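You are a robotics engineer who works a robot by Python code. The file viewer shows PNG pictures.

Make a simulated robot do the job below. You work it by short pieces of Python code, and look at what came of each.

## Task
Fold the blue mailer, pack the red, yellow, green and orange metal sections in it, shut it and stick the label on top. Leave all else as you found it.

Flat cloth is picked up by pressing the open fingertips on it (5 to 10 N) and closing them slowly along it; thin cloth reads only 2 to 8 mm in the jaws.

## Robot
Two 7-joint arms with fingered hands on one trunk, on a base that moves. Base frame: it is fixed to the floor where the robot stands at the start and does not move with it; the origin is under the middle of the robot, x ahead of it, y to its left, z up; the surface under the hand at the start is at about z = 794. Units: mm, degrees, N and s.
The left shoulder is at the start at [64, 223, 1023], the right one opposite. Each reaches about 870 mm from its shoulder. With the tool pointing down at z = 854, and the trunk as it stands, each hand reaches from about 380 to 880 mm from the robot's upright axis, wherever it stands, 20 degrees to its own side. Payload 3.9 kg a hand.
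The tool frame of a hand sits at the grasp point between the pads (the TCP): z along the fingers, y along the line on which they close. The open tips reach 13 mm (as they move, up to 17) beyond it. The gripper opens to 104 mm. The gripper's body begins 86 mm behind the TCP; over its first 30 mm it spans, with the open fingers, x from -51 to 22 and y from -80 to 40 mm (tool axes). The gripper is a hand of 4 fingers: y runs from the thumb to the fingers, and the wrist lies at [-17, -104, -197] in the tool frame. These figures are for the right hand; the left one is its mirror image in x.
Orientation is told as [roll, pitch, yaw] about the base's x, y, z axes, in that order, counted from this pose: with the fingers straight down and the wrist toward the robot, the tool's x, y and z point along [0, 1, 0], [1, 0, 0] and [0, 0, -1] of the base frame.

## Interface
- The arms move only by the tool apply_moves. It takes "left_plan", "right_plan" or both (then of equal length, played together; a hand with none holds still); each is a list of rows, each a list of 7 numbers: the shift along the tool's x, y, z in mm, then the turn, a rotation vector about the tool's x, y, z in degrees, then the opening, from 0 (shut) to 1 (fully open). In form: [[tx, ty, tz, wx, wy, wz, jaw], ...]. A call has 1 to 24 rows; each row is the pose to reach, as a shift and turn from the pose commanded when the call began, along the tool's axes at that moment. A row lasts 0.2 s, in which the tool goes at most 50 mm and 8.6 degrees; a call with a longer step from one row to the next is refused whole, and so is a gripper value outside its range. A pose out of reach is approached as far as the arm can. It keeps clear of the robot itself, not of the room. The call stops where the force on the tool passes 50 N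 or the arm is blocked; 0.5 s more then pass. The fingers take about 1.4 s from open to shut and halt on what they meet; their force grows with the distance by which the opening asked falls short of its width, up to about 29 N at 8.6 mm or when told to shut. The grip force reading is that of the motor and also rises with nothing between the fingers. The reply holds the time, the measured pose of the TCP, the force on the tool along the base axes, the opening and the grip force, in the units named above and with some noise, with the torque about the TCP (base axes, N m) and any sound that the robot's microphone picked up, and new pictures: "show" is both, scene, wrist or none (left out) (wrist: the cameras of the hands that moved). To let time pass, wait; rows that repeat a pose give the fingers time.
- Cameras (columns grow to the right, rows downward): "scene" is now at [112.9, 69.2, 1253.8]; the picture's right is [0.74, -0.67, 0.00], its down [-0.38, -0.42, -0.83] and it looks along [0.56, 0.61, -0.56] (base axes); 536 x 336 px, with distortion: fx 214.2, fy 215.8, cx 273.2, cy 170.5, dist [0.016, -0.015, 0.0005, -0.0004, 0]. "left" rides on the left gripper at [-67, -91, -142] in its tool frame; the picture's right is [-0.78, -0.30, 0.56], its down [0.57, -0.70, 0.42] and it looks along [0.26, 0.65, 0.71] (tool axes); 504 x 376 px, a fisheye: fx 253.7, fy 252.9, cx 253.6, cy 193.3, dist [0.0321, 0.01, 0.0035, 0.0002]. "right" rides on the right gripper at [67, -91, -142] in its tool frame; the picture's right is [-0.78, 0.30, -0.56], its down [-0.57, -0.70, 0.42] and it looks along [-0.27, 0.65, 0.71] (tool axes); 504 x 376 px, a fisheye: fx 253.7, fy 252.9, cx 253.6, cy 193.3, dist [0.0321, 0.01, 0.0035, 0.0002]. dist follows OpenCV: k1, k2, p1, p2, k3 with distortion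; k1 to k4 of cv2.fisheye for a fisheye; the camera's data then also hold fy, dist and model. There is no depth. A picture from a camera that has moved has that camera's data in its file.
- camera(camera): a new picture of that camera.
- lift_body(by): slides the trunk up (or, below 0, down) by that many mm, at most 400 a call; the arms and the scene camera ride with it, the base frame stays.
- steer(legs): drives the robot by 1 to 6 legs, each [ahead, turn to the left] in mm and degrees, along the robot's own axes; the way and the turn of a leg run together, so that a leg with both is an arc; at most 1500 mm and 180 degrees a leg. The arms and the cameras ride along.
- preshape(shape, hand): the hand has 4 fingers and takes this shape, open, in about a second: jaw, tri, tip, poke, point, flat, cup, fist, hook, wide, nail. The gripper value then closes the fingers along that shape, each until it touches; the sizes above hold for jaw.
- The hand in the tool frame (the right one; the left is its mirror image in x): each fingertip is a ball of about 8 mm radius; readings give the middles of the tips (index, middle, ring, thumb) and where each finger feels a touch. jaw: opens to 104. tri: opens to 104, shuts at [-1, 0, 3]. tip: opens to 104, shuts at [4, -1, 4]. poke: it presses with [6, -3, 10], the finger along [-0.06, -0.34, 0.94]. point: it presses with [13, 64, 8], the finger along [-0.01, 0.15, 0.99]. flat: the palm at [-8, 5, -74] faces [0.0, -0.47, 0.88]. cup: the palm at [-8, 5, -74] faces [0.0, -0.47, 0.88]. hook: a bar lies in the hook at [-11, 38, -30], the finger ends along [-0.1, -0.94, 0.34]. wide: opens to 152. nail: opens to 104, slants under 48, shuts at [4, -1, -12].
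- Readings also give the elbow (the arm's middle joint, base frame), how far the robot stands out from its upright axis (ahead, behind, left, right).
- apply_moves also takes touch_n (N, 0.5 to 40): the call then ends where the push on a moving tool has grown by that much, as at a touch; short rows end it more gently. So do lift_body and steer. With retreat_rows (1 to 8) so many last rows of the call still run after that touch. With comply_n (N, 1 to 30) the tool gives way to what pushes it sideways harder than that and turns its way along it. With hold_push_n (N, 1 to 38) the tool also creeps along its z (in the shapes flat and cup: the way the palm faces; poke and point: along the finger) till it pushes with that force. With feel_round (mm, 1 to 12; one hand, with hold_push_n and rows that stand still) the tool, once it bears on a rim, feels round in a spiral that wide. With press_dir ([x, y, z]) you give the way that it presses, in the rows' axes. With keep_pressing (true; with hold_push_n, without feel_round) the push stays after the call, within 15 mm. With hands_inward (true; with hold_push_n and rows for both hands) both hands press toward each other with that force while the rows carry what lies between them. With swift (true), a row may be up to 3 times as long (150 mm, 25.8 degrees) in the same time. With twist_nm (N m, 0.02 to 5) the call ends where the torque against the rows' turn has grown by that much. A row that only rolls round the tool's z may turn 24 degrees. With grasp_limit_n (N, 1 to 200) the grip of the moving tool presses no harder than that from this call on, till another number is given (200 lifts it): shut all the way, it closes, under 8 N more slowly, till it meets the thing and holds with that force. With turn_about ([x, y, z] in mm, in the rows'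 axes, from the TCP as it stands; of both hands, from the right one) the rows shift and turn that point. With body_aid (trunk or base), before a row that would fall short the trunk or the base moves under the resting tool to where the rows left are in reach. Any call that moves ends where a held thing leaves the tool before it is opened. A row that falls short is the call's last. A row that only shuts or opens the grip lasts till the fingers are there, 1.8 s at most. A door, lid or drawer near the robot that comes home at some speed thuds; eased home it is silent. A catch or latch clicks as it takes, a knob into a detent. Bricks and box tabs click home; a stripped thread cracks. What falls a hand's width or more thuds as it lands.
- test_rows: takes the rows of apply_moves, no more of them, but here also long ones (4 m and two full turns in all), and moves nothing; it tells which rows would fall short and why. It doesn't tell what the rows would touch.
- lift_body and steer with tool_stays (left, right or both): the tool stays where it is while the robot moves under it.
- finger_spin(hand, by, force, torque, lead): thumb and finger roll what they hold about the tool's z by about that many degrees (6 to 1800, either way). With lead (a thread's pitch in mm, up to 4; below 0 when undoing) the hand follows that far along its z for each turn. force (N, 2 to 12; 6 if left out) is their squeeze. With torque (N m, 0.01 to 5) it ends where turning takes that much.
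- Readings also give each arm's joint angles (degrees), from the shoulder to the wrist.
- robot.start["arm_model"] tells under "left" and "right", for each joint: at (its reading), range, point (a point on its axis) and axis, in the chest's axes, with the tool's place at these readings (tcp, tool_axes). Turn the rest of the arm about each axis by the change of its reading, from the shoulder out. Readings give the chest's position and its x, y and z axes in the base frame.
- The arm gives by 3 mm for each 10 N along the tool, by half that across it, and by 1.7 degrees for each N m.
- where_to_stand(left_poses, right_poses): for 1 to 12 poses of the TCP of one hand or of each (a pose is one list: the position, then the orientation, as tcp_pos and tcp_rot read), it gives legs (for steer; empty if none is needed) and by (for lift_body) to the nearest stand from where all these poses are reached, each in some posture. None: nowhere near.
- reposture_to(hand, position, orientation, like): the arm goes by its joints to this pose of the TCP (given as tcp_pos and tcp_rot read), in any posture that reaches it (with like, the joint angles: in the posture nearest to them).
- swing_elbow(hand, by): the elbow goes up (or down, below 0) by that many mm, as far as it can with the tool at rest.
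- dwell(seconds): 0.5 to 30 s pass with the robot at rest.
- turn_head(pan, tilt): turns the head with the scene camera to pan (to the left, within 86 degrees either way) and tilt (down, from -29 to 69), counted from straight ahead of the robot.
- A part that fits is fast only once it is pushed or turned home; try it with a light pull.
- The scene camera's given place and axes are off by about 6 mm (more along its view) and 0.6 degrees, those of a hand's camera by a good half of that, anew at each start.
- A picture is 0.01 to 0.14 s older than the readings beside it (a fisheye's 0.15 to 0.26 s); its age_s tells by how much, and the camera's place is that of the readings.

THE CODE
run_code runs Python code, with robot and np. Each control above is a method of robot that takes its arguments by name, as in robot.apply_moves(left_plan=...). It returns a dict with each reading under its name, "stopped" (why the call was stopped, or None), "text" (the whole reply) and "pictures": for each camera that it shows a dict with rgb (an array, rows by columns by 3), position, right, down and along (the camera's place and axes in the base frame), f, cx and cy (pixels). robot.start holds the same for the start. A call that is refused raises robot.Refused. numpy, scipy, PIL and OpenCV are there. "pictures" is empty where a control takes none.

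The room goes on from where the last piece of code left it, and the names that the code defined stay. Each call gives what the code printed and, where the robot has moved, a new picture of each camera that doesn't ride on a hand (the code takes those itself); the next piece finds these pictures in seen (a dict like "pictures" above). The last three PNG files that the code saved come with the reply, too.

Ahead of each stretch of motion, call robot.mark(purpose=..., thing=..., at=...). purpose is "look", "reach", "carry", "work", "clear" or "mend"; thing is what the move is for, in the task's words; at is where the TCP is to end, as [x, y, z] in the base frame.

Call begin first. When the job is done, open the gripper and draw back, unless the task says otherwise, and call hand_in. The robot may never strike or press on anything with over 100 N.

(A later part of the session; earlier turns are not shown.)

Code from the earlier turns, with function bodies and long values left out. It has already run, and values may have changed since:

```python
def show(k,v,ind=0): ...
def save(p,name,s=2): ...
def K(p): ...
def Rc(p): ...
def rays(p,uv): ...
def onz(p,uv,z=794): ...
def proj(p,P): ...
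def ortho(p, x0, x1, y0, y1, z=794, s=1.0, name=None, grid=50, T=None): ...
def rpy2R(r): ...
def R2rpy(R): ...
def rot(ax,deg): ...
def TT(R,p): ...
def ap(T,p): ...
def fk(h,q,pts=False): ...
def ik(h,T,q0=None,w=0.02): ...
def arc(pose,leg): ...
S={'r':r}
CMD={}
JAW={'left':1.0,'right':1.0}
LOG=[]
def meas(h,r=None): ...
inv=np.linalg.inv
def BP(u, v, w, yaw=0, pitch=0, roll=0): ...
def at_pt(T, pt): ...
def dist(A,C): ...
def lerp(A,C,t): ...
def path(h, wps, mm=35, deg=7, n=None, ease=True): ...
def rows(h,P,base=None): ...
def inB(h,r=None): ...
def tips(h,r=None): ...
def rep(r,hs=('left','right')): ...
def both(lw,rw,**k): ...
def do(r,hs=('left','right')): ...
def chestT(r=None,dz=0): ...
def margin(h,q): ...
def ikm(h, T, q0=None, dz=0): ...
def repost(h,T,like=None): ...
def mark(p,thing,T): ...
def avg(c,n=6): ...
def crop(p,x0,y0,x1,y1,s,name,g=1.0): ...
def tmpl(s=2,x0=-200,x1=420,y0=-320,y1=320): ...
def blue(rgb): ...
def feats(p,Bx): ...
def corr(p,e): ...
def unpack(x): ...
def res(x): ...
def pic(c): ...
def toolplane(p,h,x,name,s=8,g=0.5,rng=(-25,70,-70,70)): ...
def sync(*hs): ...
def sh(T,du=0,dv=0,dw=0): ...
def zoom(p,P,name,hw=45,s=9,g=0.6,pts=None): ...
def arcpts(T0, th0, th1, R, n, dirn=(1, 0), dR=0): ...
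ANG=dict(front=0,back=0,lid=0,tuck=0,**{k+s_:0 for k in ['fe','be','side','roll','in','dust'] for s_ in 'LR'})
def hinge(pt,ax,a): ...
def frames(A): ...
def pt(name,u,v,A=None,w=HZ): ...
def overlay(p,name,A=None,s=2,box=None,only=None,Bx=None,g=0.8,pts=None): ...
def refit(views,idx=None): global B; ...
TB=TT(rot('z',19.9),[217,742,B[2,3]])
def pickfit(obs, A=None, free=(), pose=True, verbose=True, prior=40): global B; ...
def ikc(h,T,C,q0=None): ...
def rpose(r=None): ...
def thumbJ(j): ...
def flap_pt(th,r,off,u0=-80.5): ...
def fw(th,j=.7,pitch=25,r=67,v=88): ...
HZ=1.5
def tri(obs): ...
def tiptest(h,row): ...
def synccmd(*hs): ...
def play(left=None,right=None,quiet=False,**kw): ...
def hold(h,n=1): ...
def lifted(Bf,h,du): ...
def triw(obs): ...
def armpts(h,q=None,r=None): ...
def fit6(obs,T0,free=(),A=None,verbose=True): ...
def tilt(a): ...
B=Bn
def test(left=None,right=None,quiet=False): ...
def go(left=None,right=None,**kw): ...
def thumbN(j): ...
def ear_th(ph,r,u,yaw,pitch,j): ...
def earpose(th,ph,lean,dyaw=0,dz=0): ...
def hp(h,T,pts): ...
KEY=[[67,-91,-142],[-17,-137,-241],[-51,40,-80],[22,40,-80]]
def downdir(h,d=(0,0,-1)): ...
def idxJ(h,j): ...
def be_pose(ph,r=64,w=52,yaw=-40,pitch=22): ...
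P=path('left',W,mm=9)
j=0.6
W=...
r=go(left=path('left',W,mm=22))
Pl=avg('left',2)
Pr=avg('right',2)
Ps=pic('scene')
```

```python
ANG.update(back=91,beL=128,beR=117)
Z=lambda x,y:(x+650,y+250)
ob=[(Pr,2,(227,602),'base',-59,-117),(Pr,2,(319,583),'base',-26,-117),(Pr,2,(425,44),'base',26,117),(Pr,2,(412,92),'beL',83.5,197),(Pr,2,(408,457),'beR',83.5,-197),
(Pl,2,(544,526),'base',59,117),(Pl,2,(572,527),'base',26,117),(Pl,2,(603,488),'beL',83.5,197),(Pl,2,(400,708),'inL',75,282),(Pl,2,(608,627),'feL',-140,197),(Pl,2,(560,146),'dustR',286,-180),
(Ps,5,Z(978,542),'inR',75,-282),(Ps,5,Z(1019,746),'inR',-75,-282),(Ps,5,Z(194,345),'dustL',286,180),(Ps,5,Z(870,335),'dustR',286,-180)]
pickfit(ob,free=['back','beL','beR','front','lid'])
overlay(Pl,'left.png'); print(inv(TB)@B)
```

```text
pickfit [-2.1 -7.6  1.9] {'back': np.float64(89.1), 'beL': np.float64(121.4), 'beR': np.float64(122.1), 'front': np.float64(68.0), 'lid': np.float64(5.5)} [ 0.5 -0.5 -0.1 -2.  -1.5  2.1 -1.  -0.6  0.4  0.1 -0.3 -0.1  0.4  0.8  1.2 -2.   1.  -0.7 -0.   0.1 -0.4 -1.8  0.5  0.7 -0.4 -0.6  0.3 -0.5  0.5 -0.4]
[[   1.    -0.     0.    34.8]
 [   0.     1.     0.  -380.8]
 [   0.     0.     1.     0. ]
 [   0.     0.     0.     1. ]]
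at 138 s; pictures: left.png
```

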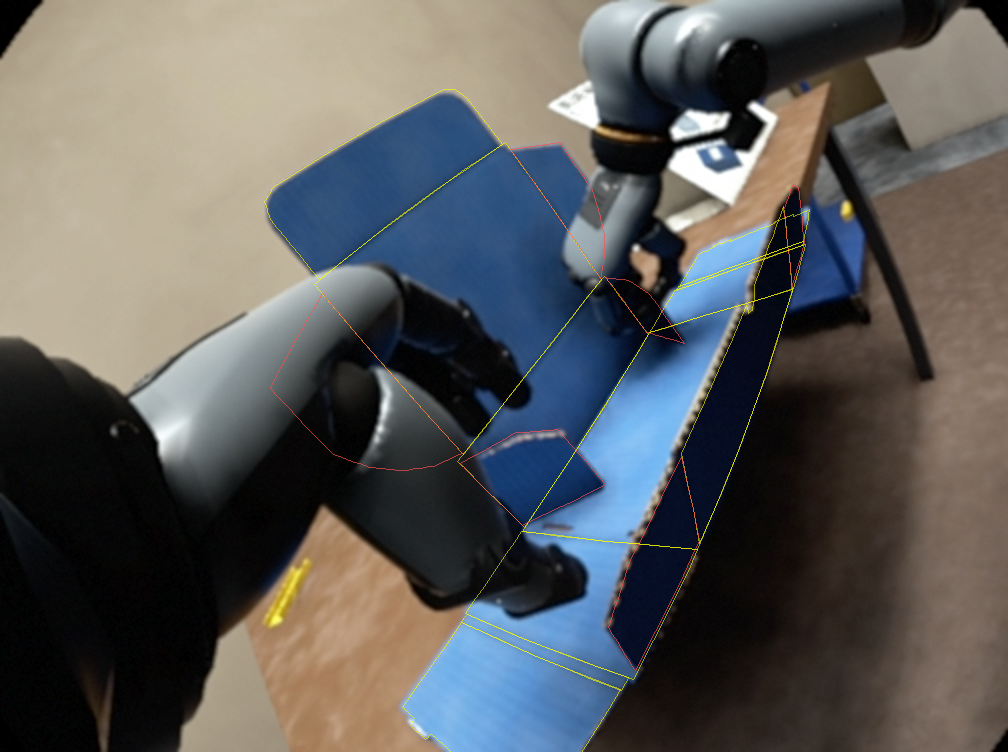

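```python
def fe_pose(h,ph,thf,a=62,b=44,yaw=-45,pitch=30,j=.6):
    g=1 if h=='left' else -1; n='feL' if g>0 else 'feR'
    P=pt(n,-80.5-b,g*(120+a),dict(ANG,front=thf,**{n:ph}),w=HZ-10); return (at_pt(BP(*P,yaw*g,pitch),thumbJ(j)),j)
def fe_stroke(h): return [fe_pose(h,p,np.interp(p,[0,30,90,130],[68,78,72,66]),yaw=np.interp(p,[0,130],[-45,-70]),pitch=np.interp(p,[0,105,130],[30,28,14]),j=np.interp(p,[0,130],[.6,.45])) for p in range(0,131,10)]
W=fe_stroke('left'); W=[sh(W[0][0],-14,4,12),sh(W[0][0],-8,0,0)]+W
mark('work','blue mailer front ear',W[-1][0])
P=path('left',W,mm=12); r=go(left=P+[P[-1]]*2); rep(r,('right',)); print(tips('left'))
ANG.update(feL=128)
Pl=avg('left',2); Pr=avg('right',2); overlay(Pl,'left.png'); overlay(Pr,'right.png')
```

```text
t 143.4 stopped: None
  > left_mean force: [0.05, 0.79, -0.02]
  > left_touch: [-, -, -, [-7.0, -29.2, 6.1]]
  > right_mean force: [1.11, -1.32, 12.07]
  > right_still pressing with: 13
  > right_touch: [[7.9, -0.4, -9.1], -, -, [2.6, -4.2, -14.4]]
  > left joints allow a turn about the tool's z of: [180.0, -90.0]
  left B [-39.6  58.8  74. ] [  0.  -13.9 -70.3] F [ 0.5  1.5 -0.4] M [ 1. -0. -1.] w 47.3 gf 0.1 err [1.1 0.3] q [ -7  34  -9 128  69 -72 -43]
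t 143.4 stopped: None
  > left_mean force: [0.05, 0.79, -0.02]
  > left_touch: [-, -, -, [-7.0, -29.2, 6.1]]
  > right_mean force: [1.11, -1.32, 12.07]
  > right_still pressing with: 13
  > right_touch: [[7.9, -0.4, -9.1], -, -, [2.6, -4.2, -14.4]]
  > left joints allow a turn about the tool's z of: [180.0, -90.0]
  right B [ 38.3 -91.8  37.6] [-27.9   2.   48.2] F [ 1.  -1.4 12.7] M [17.  0. -5.] w 5.1 gf 29.0 err [6.7 0.7] q [ 13  16 -51 107  -9 -70   2]
[[-38.5  26.   77.2]
 [-19.1  33.7  77.6]
 [  0.4  41.3  80.8]
 [-51.1  87.1  63.5]]
at 144 s; pictures: scene, left.png, right.png
```

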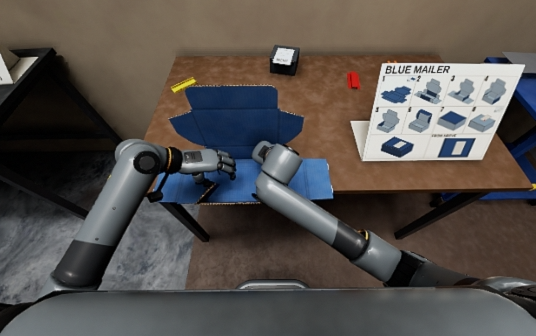

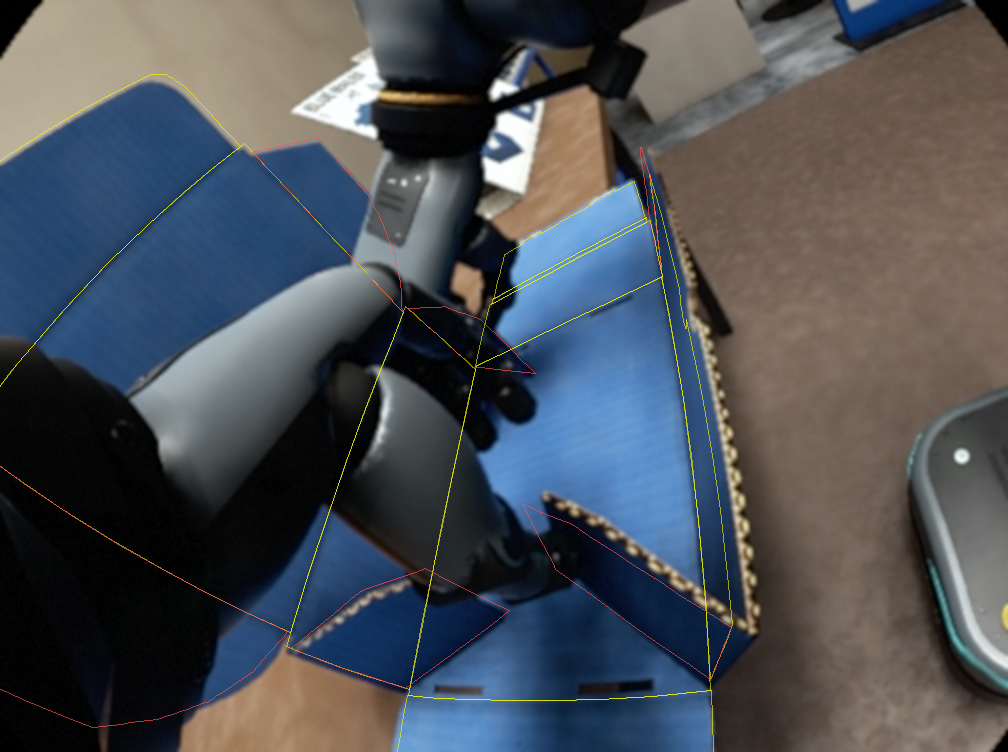

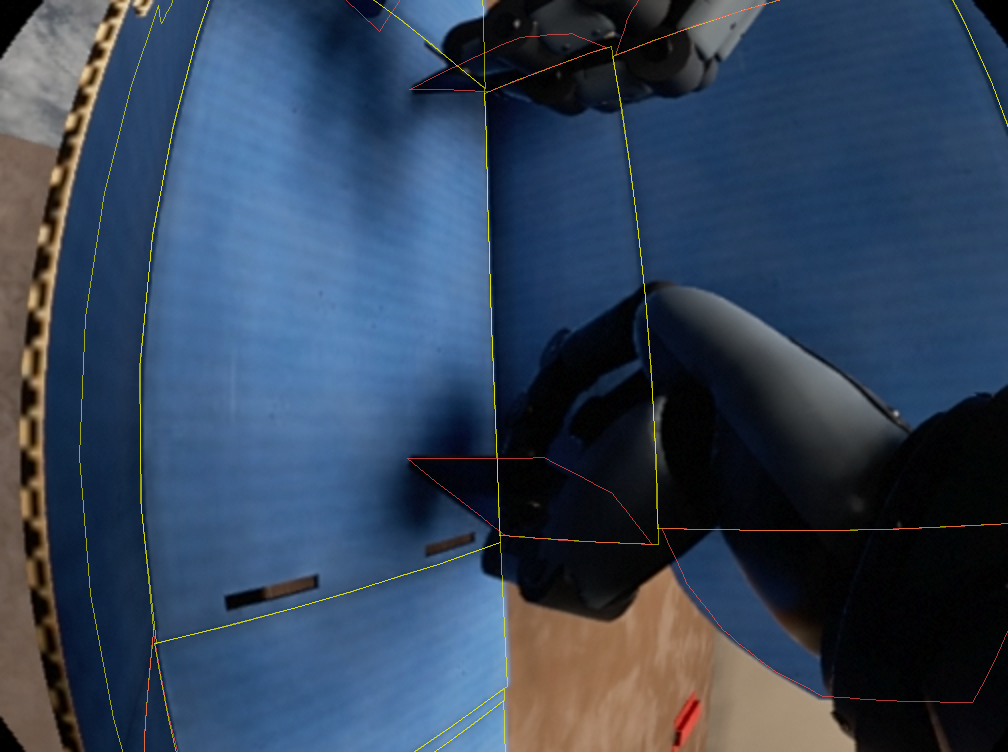

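```python
j=.45; ring=np.array([32,31,0.2])
W=[sh(CMD['left'],-3,-8,0),at_pt(BP(18,48,66,-70,8),ring),at_pt(BP(34,62,58,-70,3),ring),at_pt(BP(30,85,58,-70,3),ring),at_pt(BP(28,107,58,-70,3),ring),at_pt(BP(26,98,72,-70,5),ring),at_pt(BP(15,105,112,-70,12),ring)]
mark('work','blue mailer back ear',W[-3])
r=go(left=path('left',W,mm=11)); rep(r,('right',)); print(tips('left'))
ANG.update(feL=70,beL=93)
Pl=avg('left',2); Pr=avg('right',2); Ps=pic('scene'); overlay(Pl,'left.png'); overlay(Pr,'right.png'); overlay(Ps,'scene.png',s=5,box=(130,50,400,240))
```

```text
t 147.4 stopped: None
  > right_still pressing with: 13
  > right_touch: [[5.6, -0.6, -9.8], [-12.0, -2.2, -31.3], -, [2.7, -3.7, -15.0]]
  > left joints allow a turn about the tool's z of: [170.0, -140.0]
  left B [-25.2 120.6 105.6] [  0.  -11.9 -69.9] F [-1.1  0.7  0.9] M [ 2. -2. -2.] w 46.3 gf 0.0 err [2.  0.2] q [ -6  38   1 126  78 -78 -45]
t 147.4 stopped: None
  > right_still pressing with: 13
  > right_touch: [[5.6, -0.6, -9.8], [-12.0, -2.2, -31.3], -, [2.7, -3.7, -15.0]]
  > left joints allow a turn about the tool's z of: [170.0, -140.0]
  right B [ 37.9 -91.4  37.5] [-27.9   1.8  48.4] F [ 0.   0.1 13.5] M [14.  3.  5.] w 5.3 gf 28.9 err [6.6 0.8] q [ 13  16 -51 107  -9 -70   2]
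[[-23.8  87.7 107.7]
 [ -4.4  94.5 109. ]
 [ 15.3 103.3 111.1]
 [-36.  149.8  96.1]]
at 148 s; pictures: scene, left.png, right.png, scene.png
```

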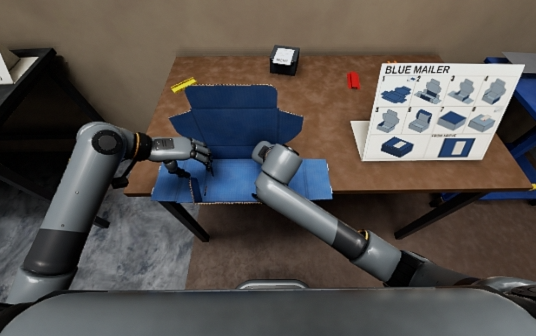

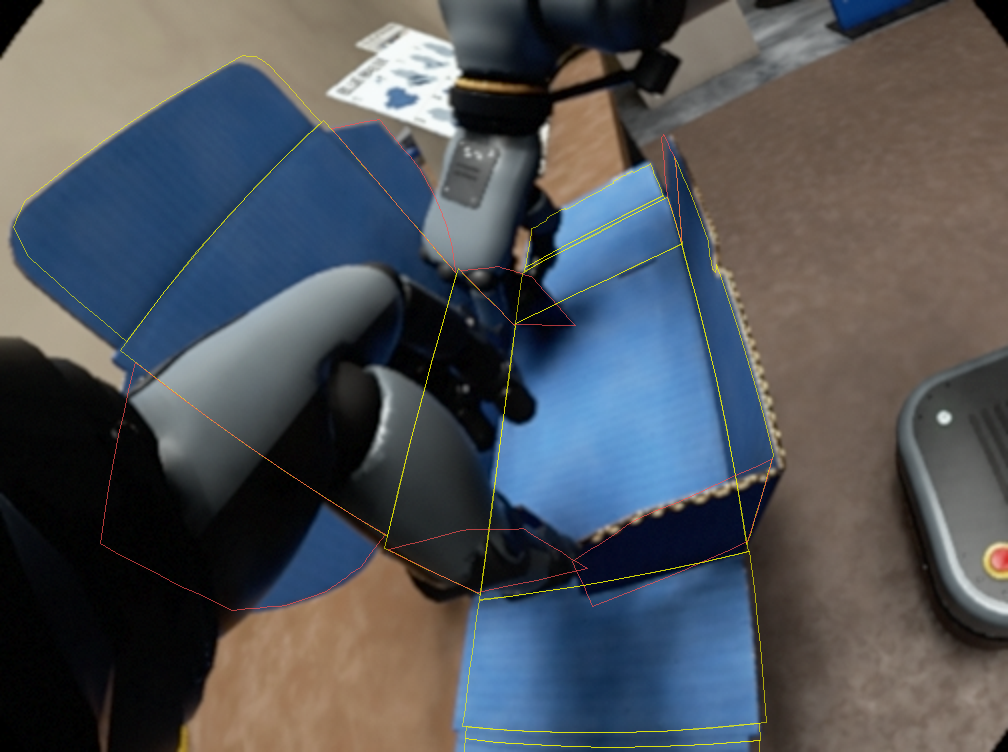

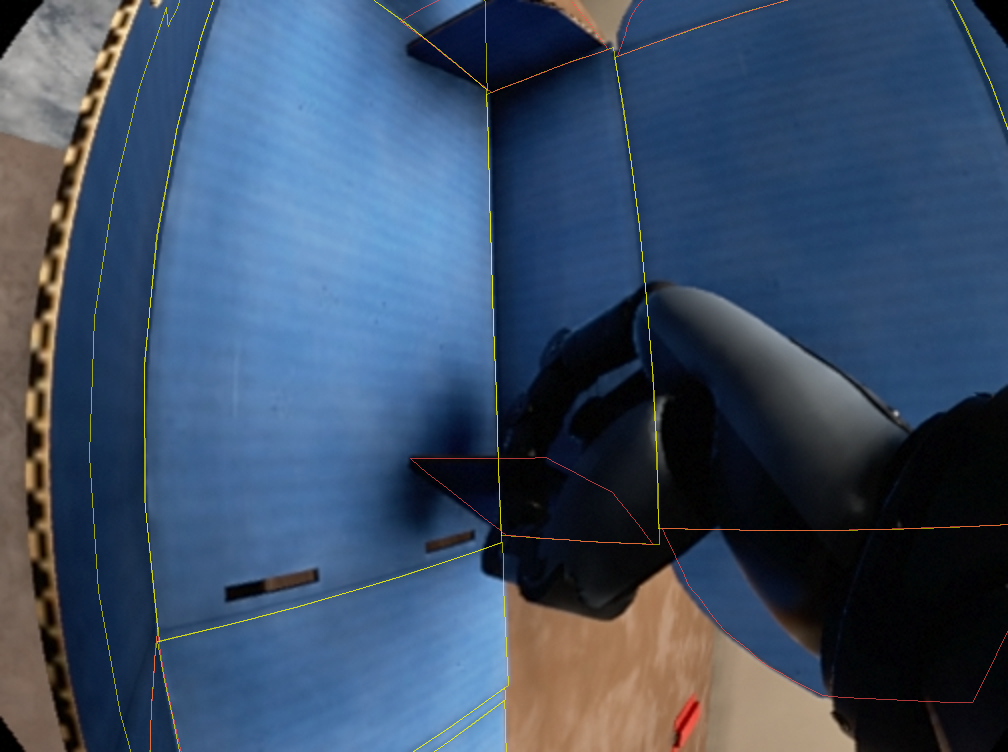

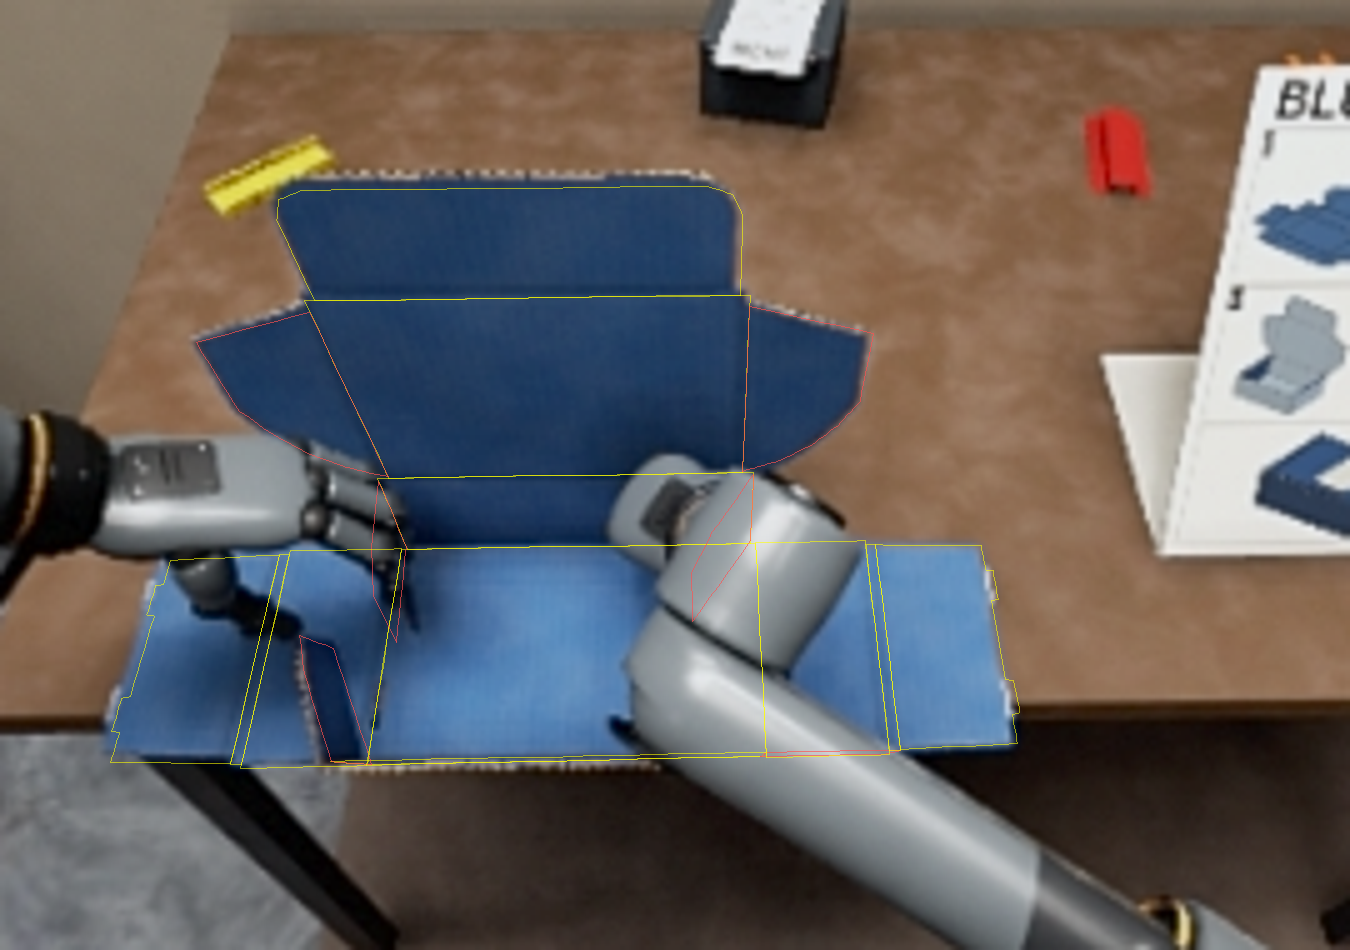

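```python
T=BP(-45,205,135,-88,14)
mark('reach','blue mailer ears',T)
r=go(left=path('left',[(T,0.8)],mm=25))
r=do(robot.preshape(shape='flat',hand='left'),('left',)); JAW['left']=1.0; synccmd('left'); print(r['left_fingertips'],tips('left'))
Pl=avg('left',2); Pr=avg('right',2); Ps=avg('scene',2); ANG.update(beL=105,front=62); overlay(Pl,'left.png'); overlay(Ps,'scene.png',s=5,box=(100,50,370,240))
```

```text
t 149.0 stopped: None
  > right_still pressing with: 13
  > right_touch: [[4.7, -0.4, -10.4], [-11.4, -2.7, -30.8], -, [1.2, -3.8, -14.9]]
  > left joints allow a turn about the tool's z of: [130.0, -150.0]
  left B [-44.  204.8 134.1] [  0.1 -14.4 -87.7] F [-0.1 -0.4 -0.8] M [2. 2. 0.] w 82.4 gf 0.0 err [1.4 0.5] q [ -2  45  13 114 100 -96 -65]
t 149.9 stopped: None
  > right_still pressing with: 13
  > right_touch: [[5.1, -0.5, -9.7], [-11.9, -2.3, -30.8], -, [1.6, -3.8, -15.1]]
  left B [-43.9 204.5 134.6] [  0.1 -14.2 -88.3] F [-0.6  0.9  0.9] M [-2. -2. -3.] w 96.1 gf 0.1 err [1.3 0.3] q [ -2  45  12 114 100 -96 -65]
[[-16.3, 93.0, -19.8], [11.3, 100.3, -13.8], [37.9, 92.5, -18.0], [-49.7, 50.0, -43.4]] [[-57.6 118.8 176.6]
 [-29.8 111.  172.6]
 [ -3.5 120.4 174.8]
 [-92.5 165.2 188.8]]
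at 150 s; pictures: scene, left.png, scene.png
```

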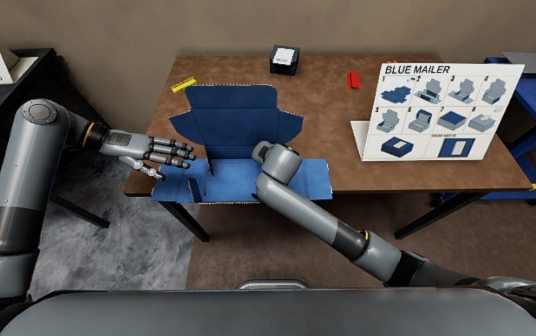

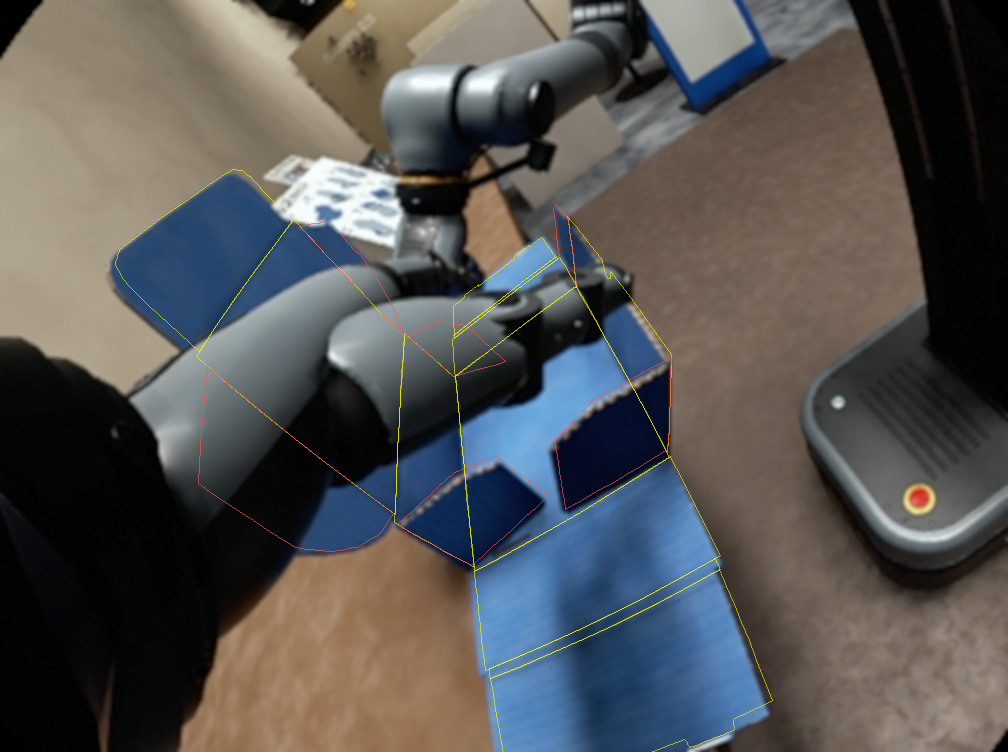

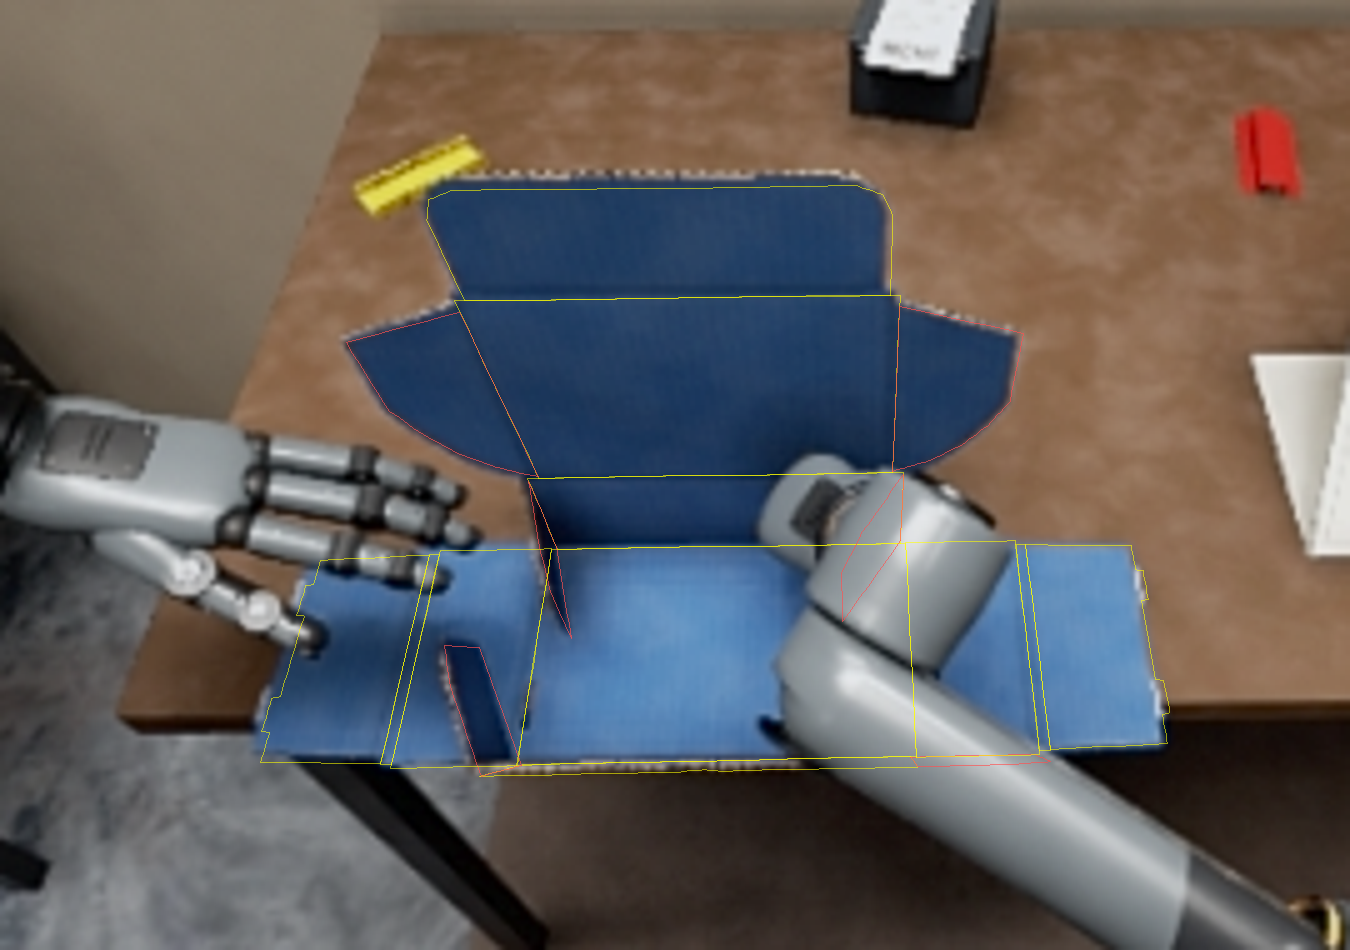

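```python
ic=np.array([-15.5,75.3,-29.2])
def fl_pose(thf,ph,dz=0):
    P=pt('feL',-80.5-73.5-9,120+np.interp(thf,[62,90],[47,54]),dict(ANG,front=thf,feL=ph))+[0,0,dz]
    return at_pt(BP(*P,-90,22),ic)
W=[sh(fl_pose(62,70),-3,0,22),fl_pose(62,70,4)]+[fl_pose(t,np.interp(t,[62,88],[70,98]),np.interp(t,[62,88],[2,1])) for t in range(66,89,4)]
for T in (W[1],W[-1]): print(hp('right',T,[ic,[37,74.9,-27.4],[-49.7,50,-43.4]]), hp('left',T,KEY[:2]))
mark('work','blue mailer ears',W[-1])
P=path('left',[W[0]],mm=22); n0=len(P)
keep=CMD['left']; CMD['left']=W[0]; P+=path('left',W[1:],mm=7); CMD['left']=keep
r=go(left=P+[P[-1]]*2); rep(r,('right',))
Pl=avg('left',2); Pr=avg('right',2); Ps=avg('scene',2); ANG.update(feL=98,front=86); overlay(Pl,'left.png'); overlay(Pr,'right.png'); overlay(Ps,'scene.png',s=5,box=(100,50,370,240))
```

```text
[[ -80.2  136.1   99.1]
 [ -27.7  135.8   97.3]
 [-114.4  164.9  102.8]] [[-131.7  332.5  141.4]
 [ -47.7  412.3  215.9]]
[[-33.7 114.6  88.6]
 [ 18.8 114.3  86.7]
 [-67.9 143.4  92.2]] [[-85.2 311.  130.8]
 [ -1.2 390.8 205.4]]
t 154.2 stopped: None
  > left_mean force: [0.04, -0.09, -0.23]
  > right_mean force: [0.64, -0.52, 12.87]
  > right_still pressing with: 13
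  > right_touch: [[4.7, -1.2, -9.9], [-11.7, -1.7, -31.0], -, [3.9, -6.0, -14.8]]
  > left joints allow a turn about the tool's z of: [120.0, -180.0]
  left B [-18.4 172.4  33.4] [  0.1 -21.8 -90.2] F [-0.5 -0.5  0.5] M [-2.  2. -2.] w 96.1 gf 0.0 err [1.1 0.3] q [  3  37   3  96  96 -92 -80]
t 154.2 stopped: None
  > left_mean force: [0.04, -0.09, -0.23]
  > right_mean force: [0.64, -0.52, 12.87]
  > right_still pressing with: 13
  > right_touch: [[4.7, -1.2, -9.9], [-11.7, -1.7, -31.0], -, [3.9, -6.0, -14.8]]
  > left joints allow a turn about the tool's z of: [120.0, -180.0]
  right B [ 38.  -91.4  37.4] [-28.    1.9  48.4] F [ 1.3 -0.8 13.2] M [15.  5.  7.] w 5.8 gf 28.9 err [6.5 0.7] q [ 14  16 -51 107  -9 -70   2]
at 154 s; pictures: scene, left.png, right.png, scene.png
```

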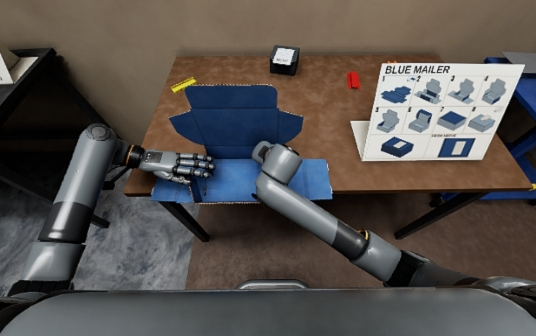

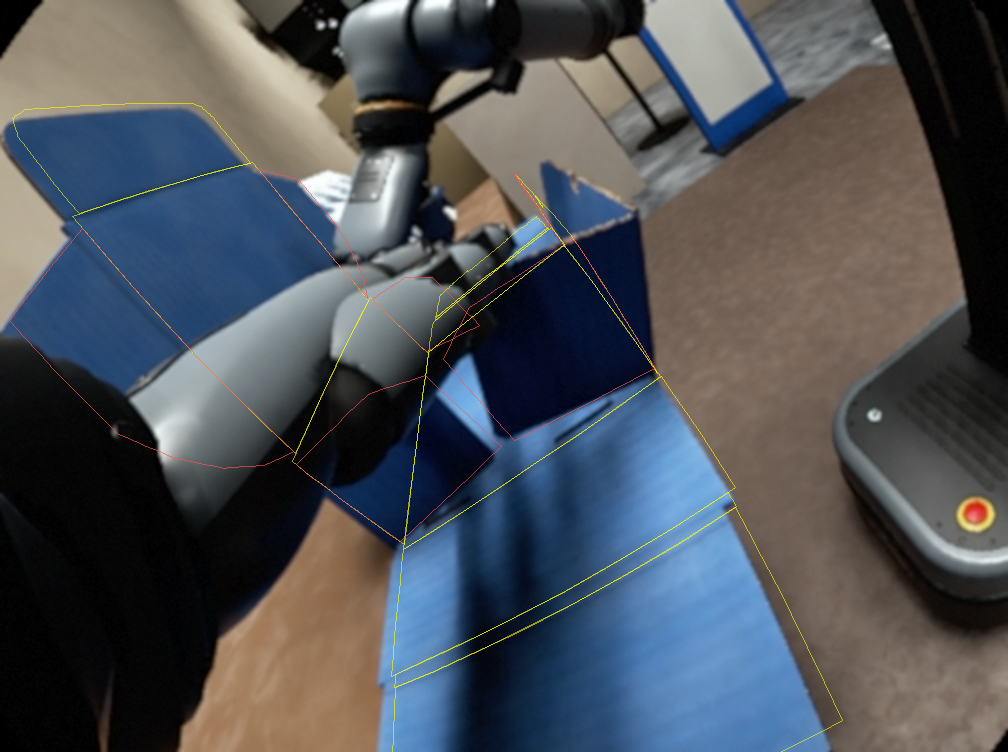

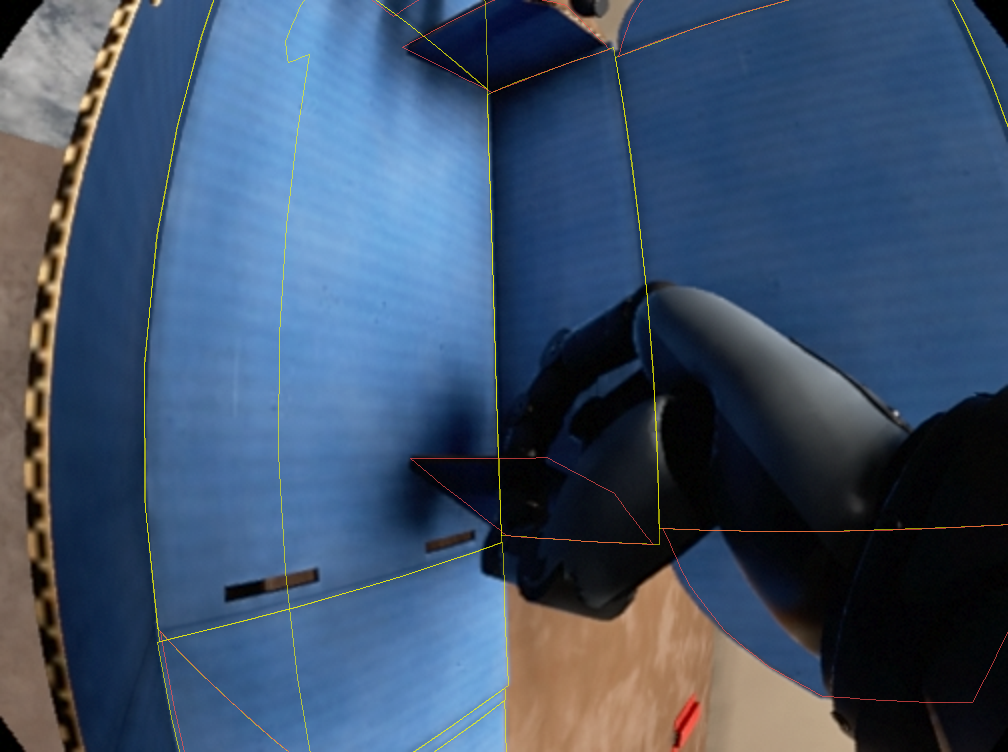

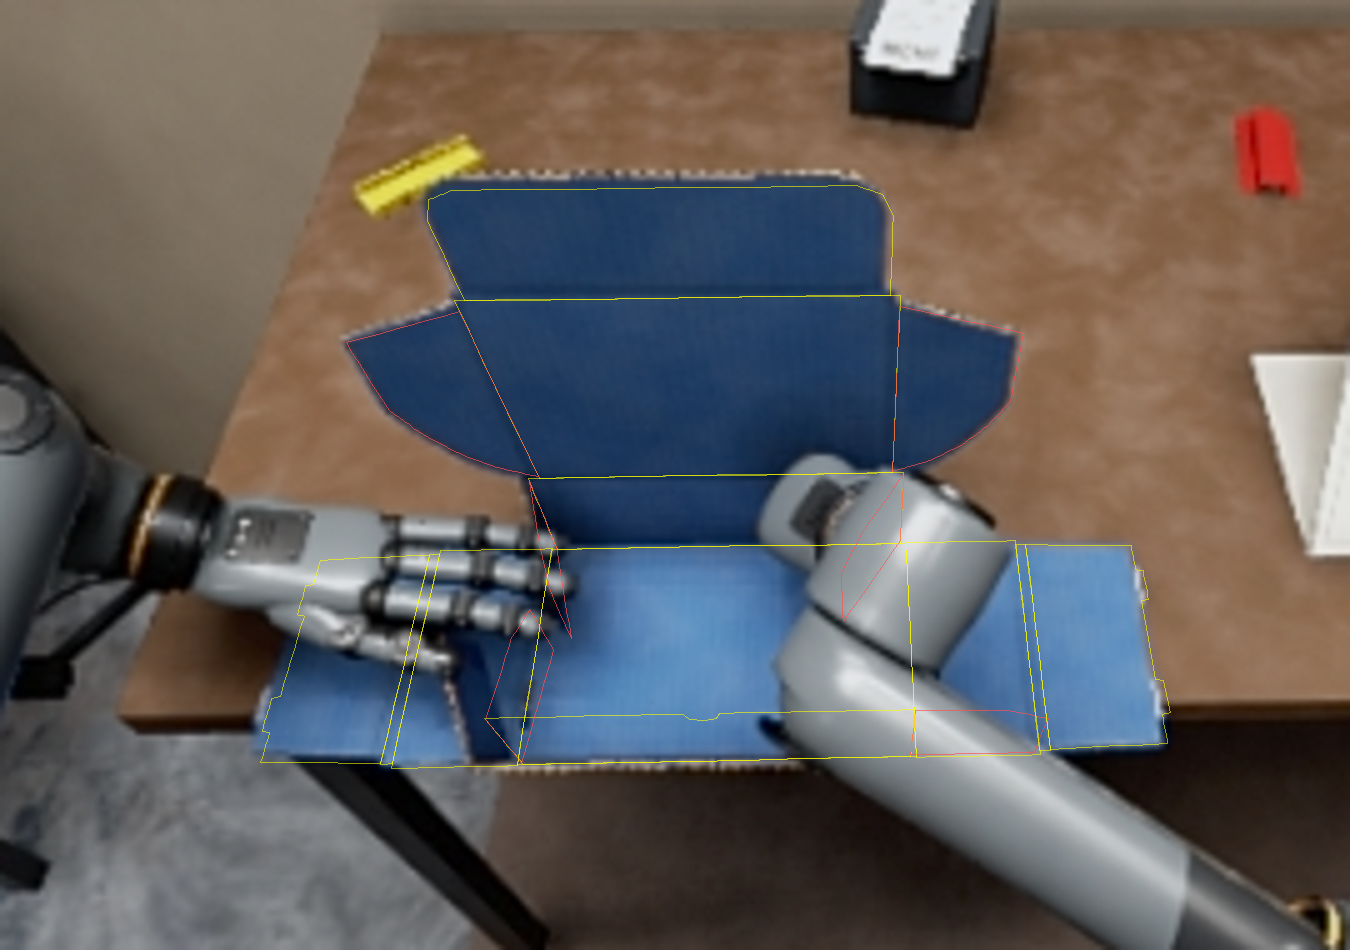

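```python
ANG.update(front=62,feL=75)
ob=[(Pl,2,(497,437),'feL',-83.5,197),(Pl,2,(638,211),'feL',-156,120),(Pl,2,(654,374),'feL',-82,120),(Pl,2,(503,445),'beL',83.5,197),(Pl,2,(556,441),'base',-26,117),(Pl,2,(611,400),'base',-59,117),(Pl,2,(398,547),'beL',82,120),
(Pr,2,(226,594),'base',-59,-117),(Pr,2,(318,576),'base',-26,-117),(Pr,2,(408,48),'beL',83.5,197),(Ps,5,(1130+500,544+250),'inR',75,-282),(Ps,5,(1165+500,742+250),'inR',-75,-282)]
pickfit(ob,free=['front','feL','beL'])
for a,b in [(40,73.7),(52,73),(77,60)]: print(pt('feL',-80.5-b,120+a),pt('beL',80.5+b,120+a))
print(tips('left'))
```

```text
pickfit [ 1.2  1.3 -0.5] {'front': np.float64(63.2), 'feL': np.float64(72.8), 'beL': np.float64(105.5)} [ 0.  -0.   0.2  0.9  0.3  0.4 -2.5  2.   0.9 -0.5  1.8  0.5  0.5 -1.   0.3  0.8  0.3 -0.2 -1.3  0.5  0.1  0.6 -0.1  0.6]
[-79.7 131.9  84.5] [ 43.2 109.3  75.8]
[-69.1 135.4  89.1] [ 31.6 106.1  75.3]
[-41.9 142.8  88.2] [ 7.3 99.4 62.7]
[[-37.3  91.2  91. ]
 [ -9.4  79.8  89.8]
 [ 18.3  89.   90.3]
 [-61.8 136.2  97.7]]
at 154 s; pictures: none, as the robot has not moved
```

```python
print(S['r']['left_fingertips']); print(LOG[-1])
```

```text
[[-16.6, 95.3, -24.0], [11.3, 105.6, -18.5], [39.0, 97.4, -22.3], [-40.8, 55.9, -47.0]]
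clock: 154.2
left_tcp_pos: [303.1, 551.5, 826.3]
left_tcp_rot: [0.1, -21.8, -70.2]
left_ft_force: [-0.3, -0.6, 0.5]
left_mean force: [0.04, -0.09, -0.23]
left_moment: [-0.02, 0.01, -0.02]
left_grip_width: 96.1
left_finger_force: 0.0
left_shape: flat
left_fingertips: [[-16.6, 95.3, -24.0], [11.3, 105.6, -18.5], [39.0, 97.4, -22.3], [-40.8, 55.9, -47.0]]
left_joint angles: [3.2, 36.9, 2.8, 96.1, 95.9, -92.5, -80.2]
left_elbow: [-57.5, 565.6, 985.5]
right_tcp_pos: [446.3, 322.9, 830.3]
right_tcp_rot: [-28.0, 1.9, 68.4]
right_ft_force: [1.5, -0.3, 13.2]
right_mean force: [0.64, -0.52, 12.87]
right_still pressing with: 13
right_moment: [0.12, 0.1, 0.07]
right_grip_width: 5.8
right_finger_force: 28.9
right_shape: nail
right_fingertips: [[7.8, 3.0, -16.0], [-11.2, -2.5, -58.2], [-30.1, -4.1, -64.5], [1.7, -9.9, -14.7]]
right_touch: [[4.7, -1.2, -9.9], [-11.7, -1.7, -31.0], -, [3.9, -6.0, -14.8]]
right_joint angles: [13.5, 15.7, -51.2, 106.9, -9.1, -69.6, 1.9]
right_elbow: [207.7, -54.3, 940.2]
left joints allow a turn about the tool's z of: [120.0, -180.0]
trunk travel left (down, up): [-665.0, 275.0]
robot x, y, heading: [-36.6, 151.2, 19.2]
stands out: [545.0, 237.0, 482.0, 343.0]
chest position: [-37.7, 155.0, 1216.5]
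chest axes: [[0.944, 0.3301, 0.0012], [-0.3301, 0.944, 0.0], [-0.0012, -0.0004, 1.0]]
head pan, tilt: [0.0, 58.0]
at 154 s; pictures: none, as the robot has not moved
```

```python
ic=np.array([-15.5,77.5,-33.3])
def fl_pose(thf,ph,dz=0):
    P=pt('feL',-80.5-73.5-9,120+np.interp(thf,[62,90],[46,52]),dict(ANG,front=thf,feL=ph))+[0,0,dz]
    return at_pt(BP(*P,-90,22),ic)
W=[sh(CMD['left'],-6,3,12),sh(fl_pose(63,73),2,0,10),fl_pose(63,73,-2)]+[fl_pose(t,np.interp(t,[63,89],[73,100]),np.interp(t,[63,89],[-3,-1])) for t in range(65,90,4)]
mark('mend','blue mailer ears',W[-1])
P=path('left',W,mm=8); r=go(left=P+[P[-1]]*2); rep(r,('right',)); print(tips('left'))
Pl=avg('left',2); Pr=avg('right',2); Ps=avg('scene',2); ANG.update(feL=98,front=86); overlay(Pl,'left.png'); overlay(Ps,'scene.png',s=5,box=(100,50,370,240))
```

```text
t 158.1 stopped: None
  > left_mean force: [0.34, 0.08, 0.32]
  > left_touch: [-, -, -, [-40.8, 63.5, -42.6]]
  > right_mean force: [0.27, -0.89, 12.62]
  > right_still pressing with: 13
  > right_touch: [[5.2, -0.7, -9.4], [-11.7, -1.9, -31.0], -, [2.9, -4.8, -15.0]]
  > left joints allow a turn about the tool's z of: [120.0, -190.0]
  left B [-14.7 169.3  24.3] [  0.2 -22.3 -90.3] F [ 0.3  0.2 -0.4] M [ 0.  0. -3.] w 96.1 gf 0.0 err [1.3 0.4] q [  5  36   2  93  96 -93 -82]
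t 158.1 stopped: None
  > left_mean force: [0.34, 0.08, 0.32]
  > left_touch: [-, -, -, [-40.8, 63.5, -42.6]]
  > right_mean force: [0.27, -0.89, 12.62]
  > right_still pressing with: 13
  > right_touch: [[5.2, -0.7, -9.4], [-11.7, -1.9, -31.0], -, [2.9, -4.8, -15.0]]
  > left joints allow a turn about the tool's z of: [120.0, -190.0]
  right B [ 37.7 -92.3  37.3] [-28.    1.9  48.9] F [-0.3 -1.2 13. ] M [11.  5.  2.] w 5.8 gf 28.4 err [6.4 0.7] q [ 14  16 -51 107  -9 -70   2]
[[-31.8  90.3  82.6]
 [ -3.9  78.6  81.5]
 [ 23.8  87.5  82. ]
 [-56.6 135.1  89.2]]
at 158 s; pictures: scene, left.png, scene.png
```

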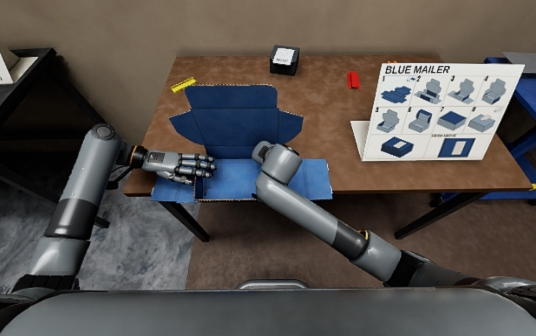

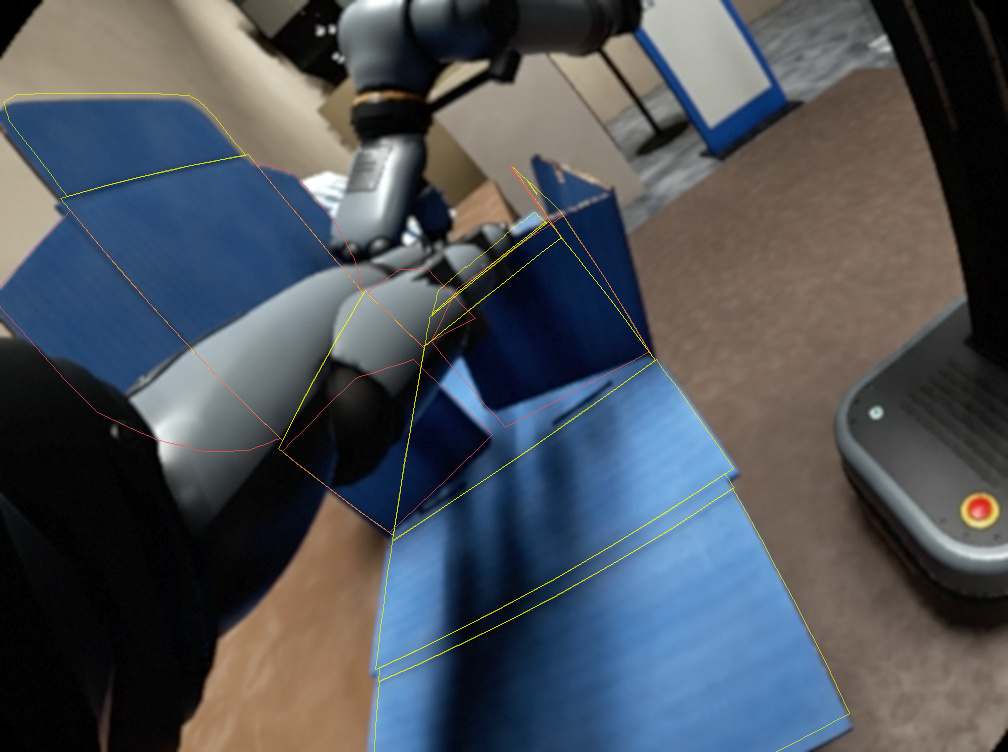

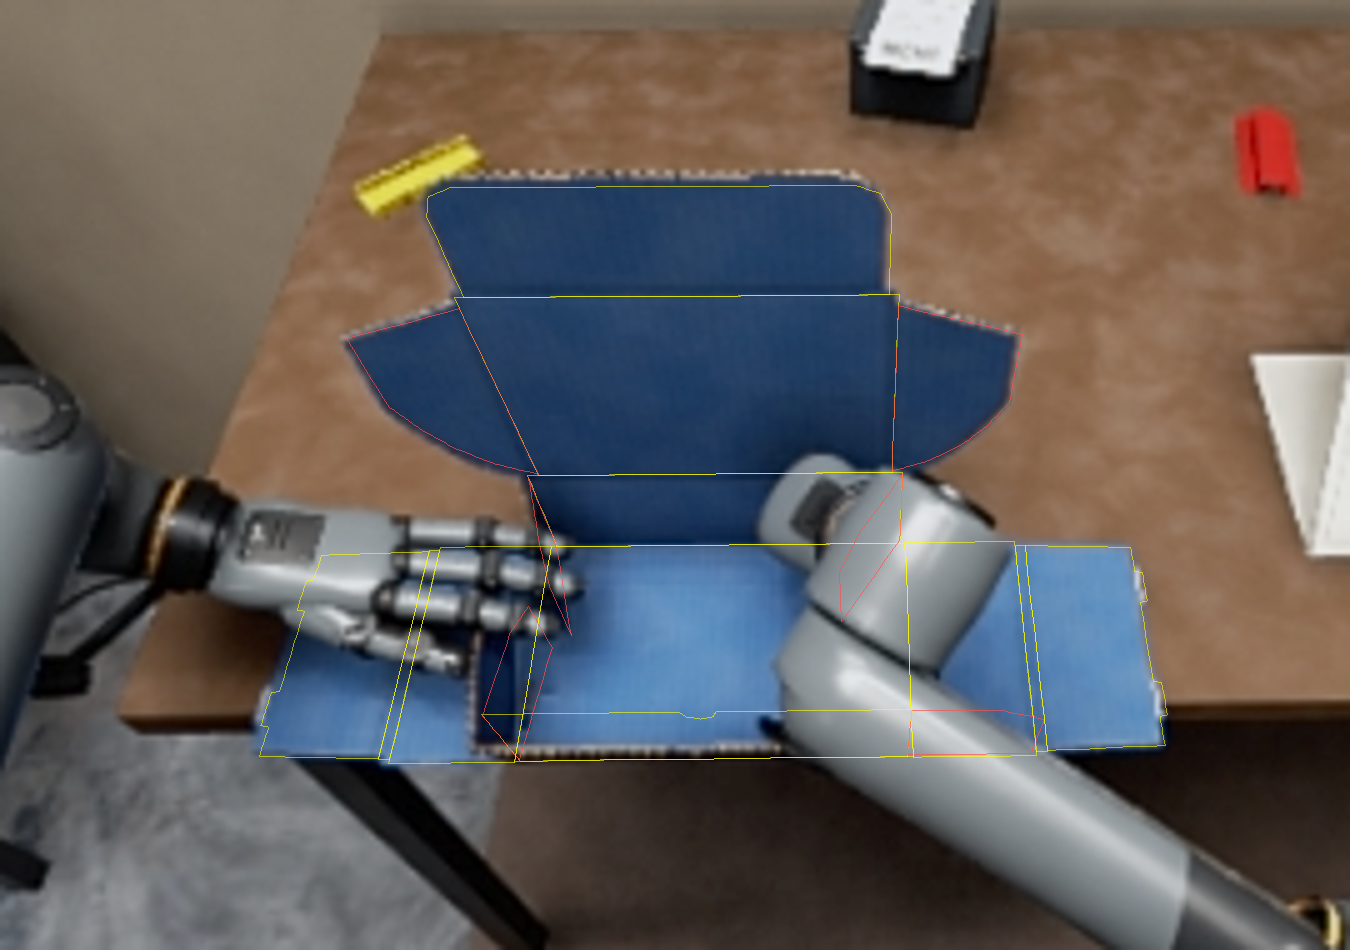

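```python
ANG.update(front=72,feL=82)
ob=[(Pl,2,(487,407),'feL',-83.5,197),(Pl,2,(611,191),'feL',-156,120),(Pl,2,(653,352),'feL',-82,120),(Pl,2,(492,434),'beL',83.5,197),(Pl,2,(553,423),'base',-26,117),(Pl,2,(611,382),'base',-59,117),(Pl,2,(390,537),'beL',82,120)]
pickfit(ob,free=['front','feL','beL'],pose=False)
for a,b in [(40,73.7),(52,73),(77,60)]: print(pt('feL',-80.5-b,120+a),pt('beL',80.5+b,120+a))
Ps=avg('scene',6)
overlay(Ps,'scene.png',s=12,box=(160,135,240,210),pts=tips('left'),only=['feL','beL'],g=0.6); overlay(Pl,'left.png',s=6,box=(170,70,340,240),pts=tips('left'),only=['feL','beL'],g=0.5)
```

```text
pickfit [0. 0. 0.] {'front': np.float64(70.1), 'feL': np.float64(89.3), 'beL': np.float64(105.5)} [-0.8  0.1 -0.4 -0.7 -0.7  0.5  0.2 -0.1  0.2 -0.5  0.2 -0.5  0.5 -1.5]
[-68.  120.5  84.4] [ 43.2 109.3  75.8]
[-56.5 120.7  87.8] [ 31.6 106.1  75.3]
[-28.5 121.   84.1] [ 7.3 99.4 62.7]
at 158 s; pictures: scene.png, left.png
```

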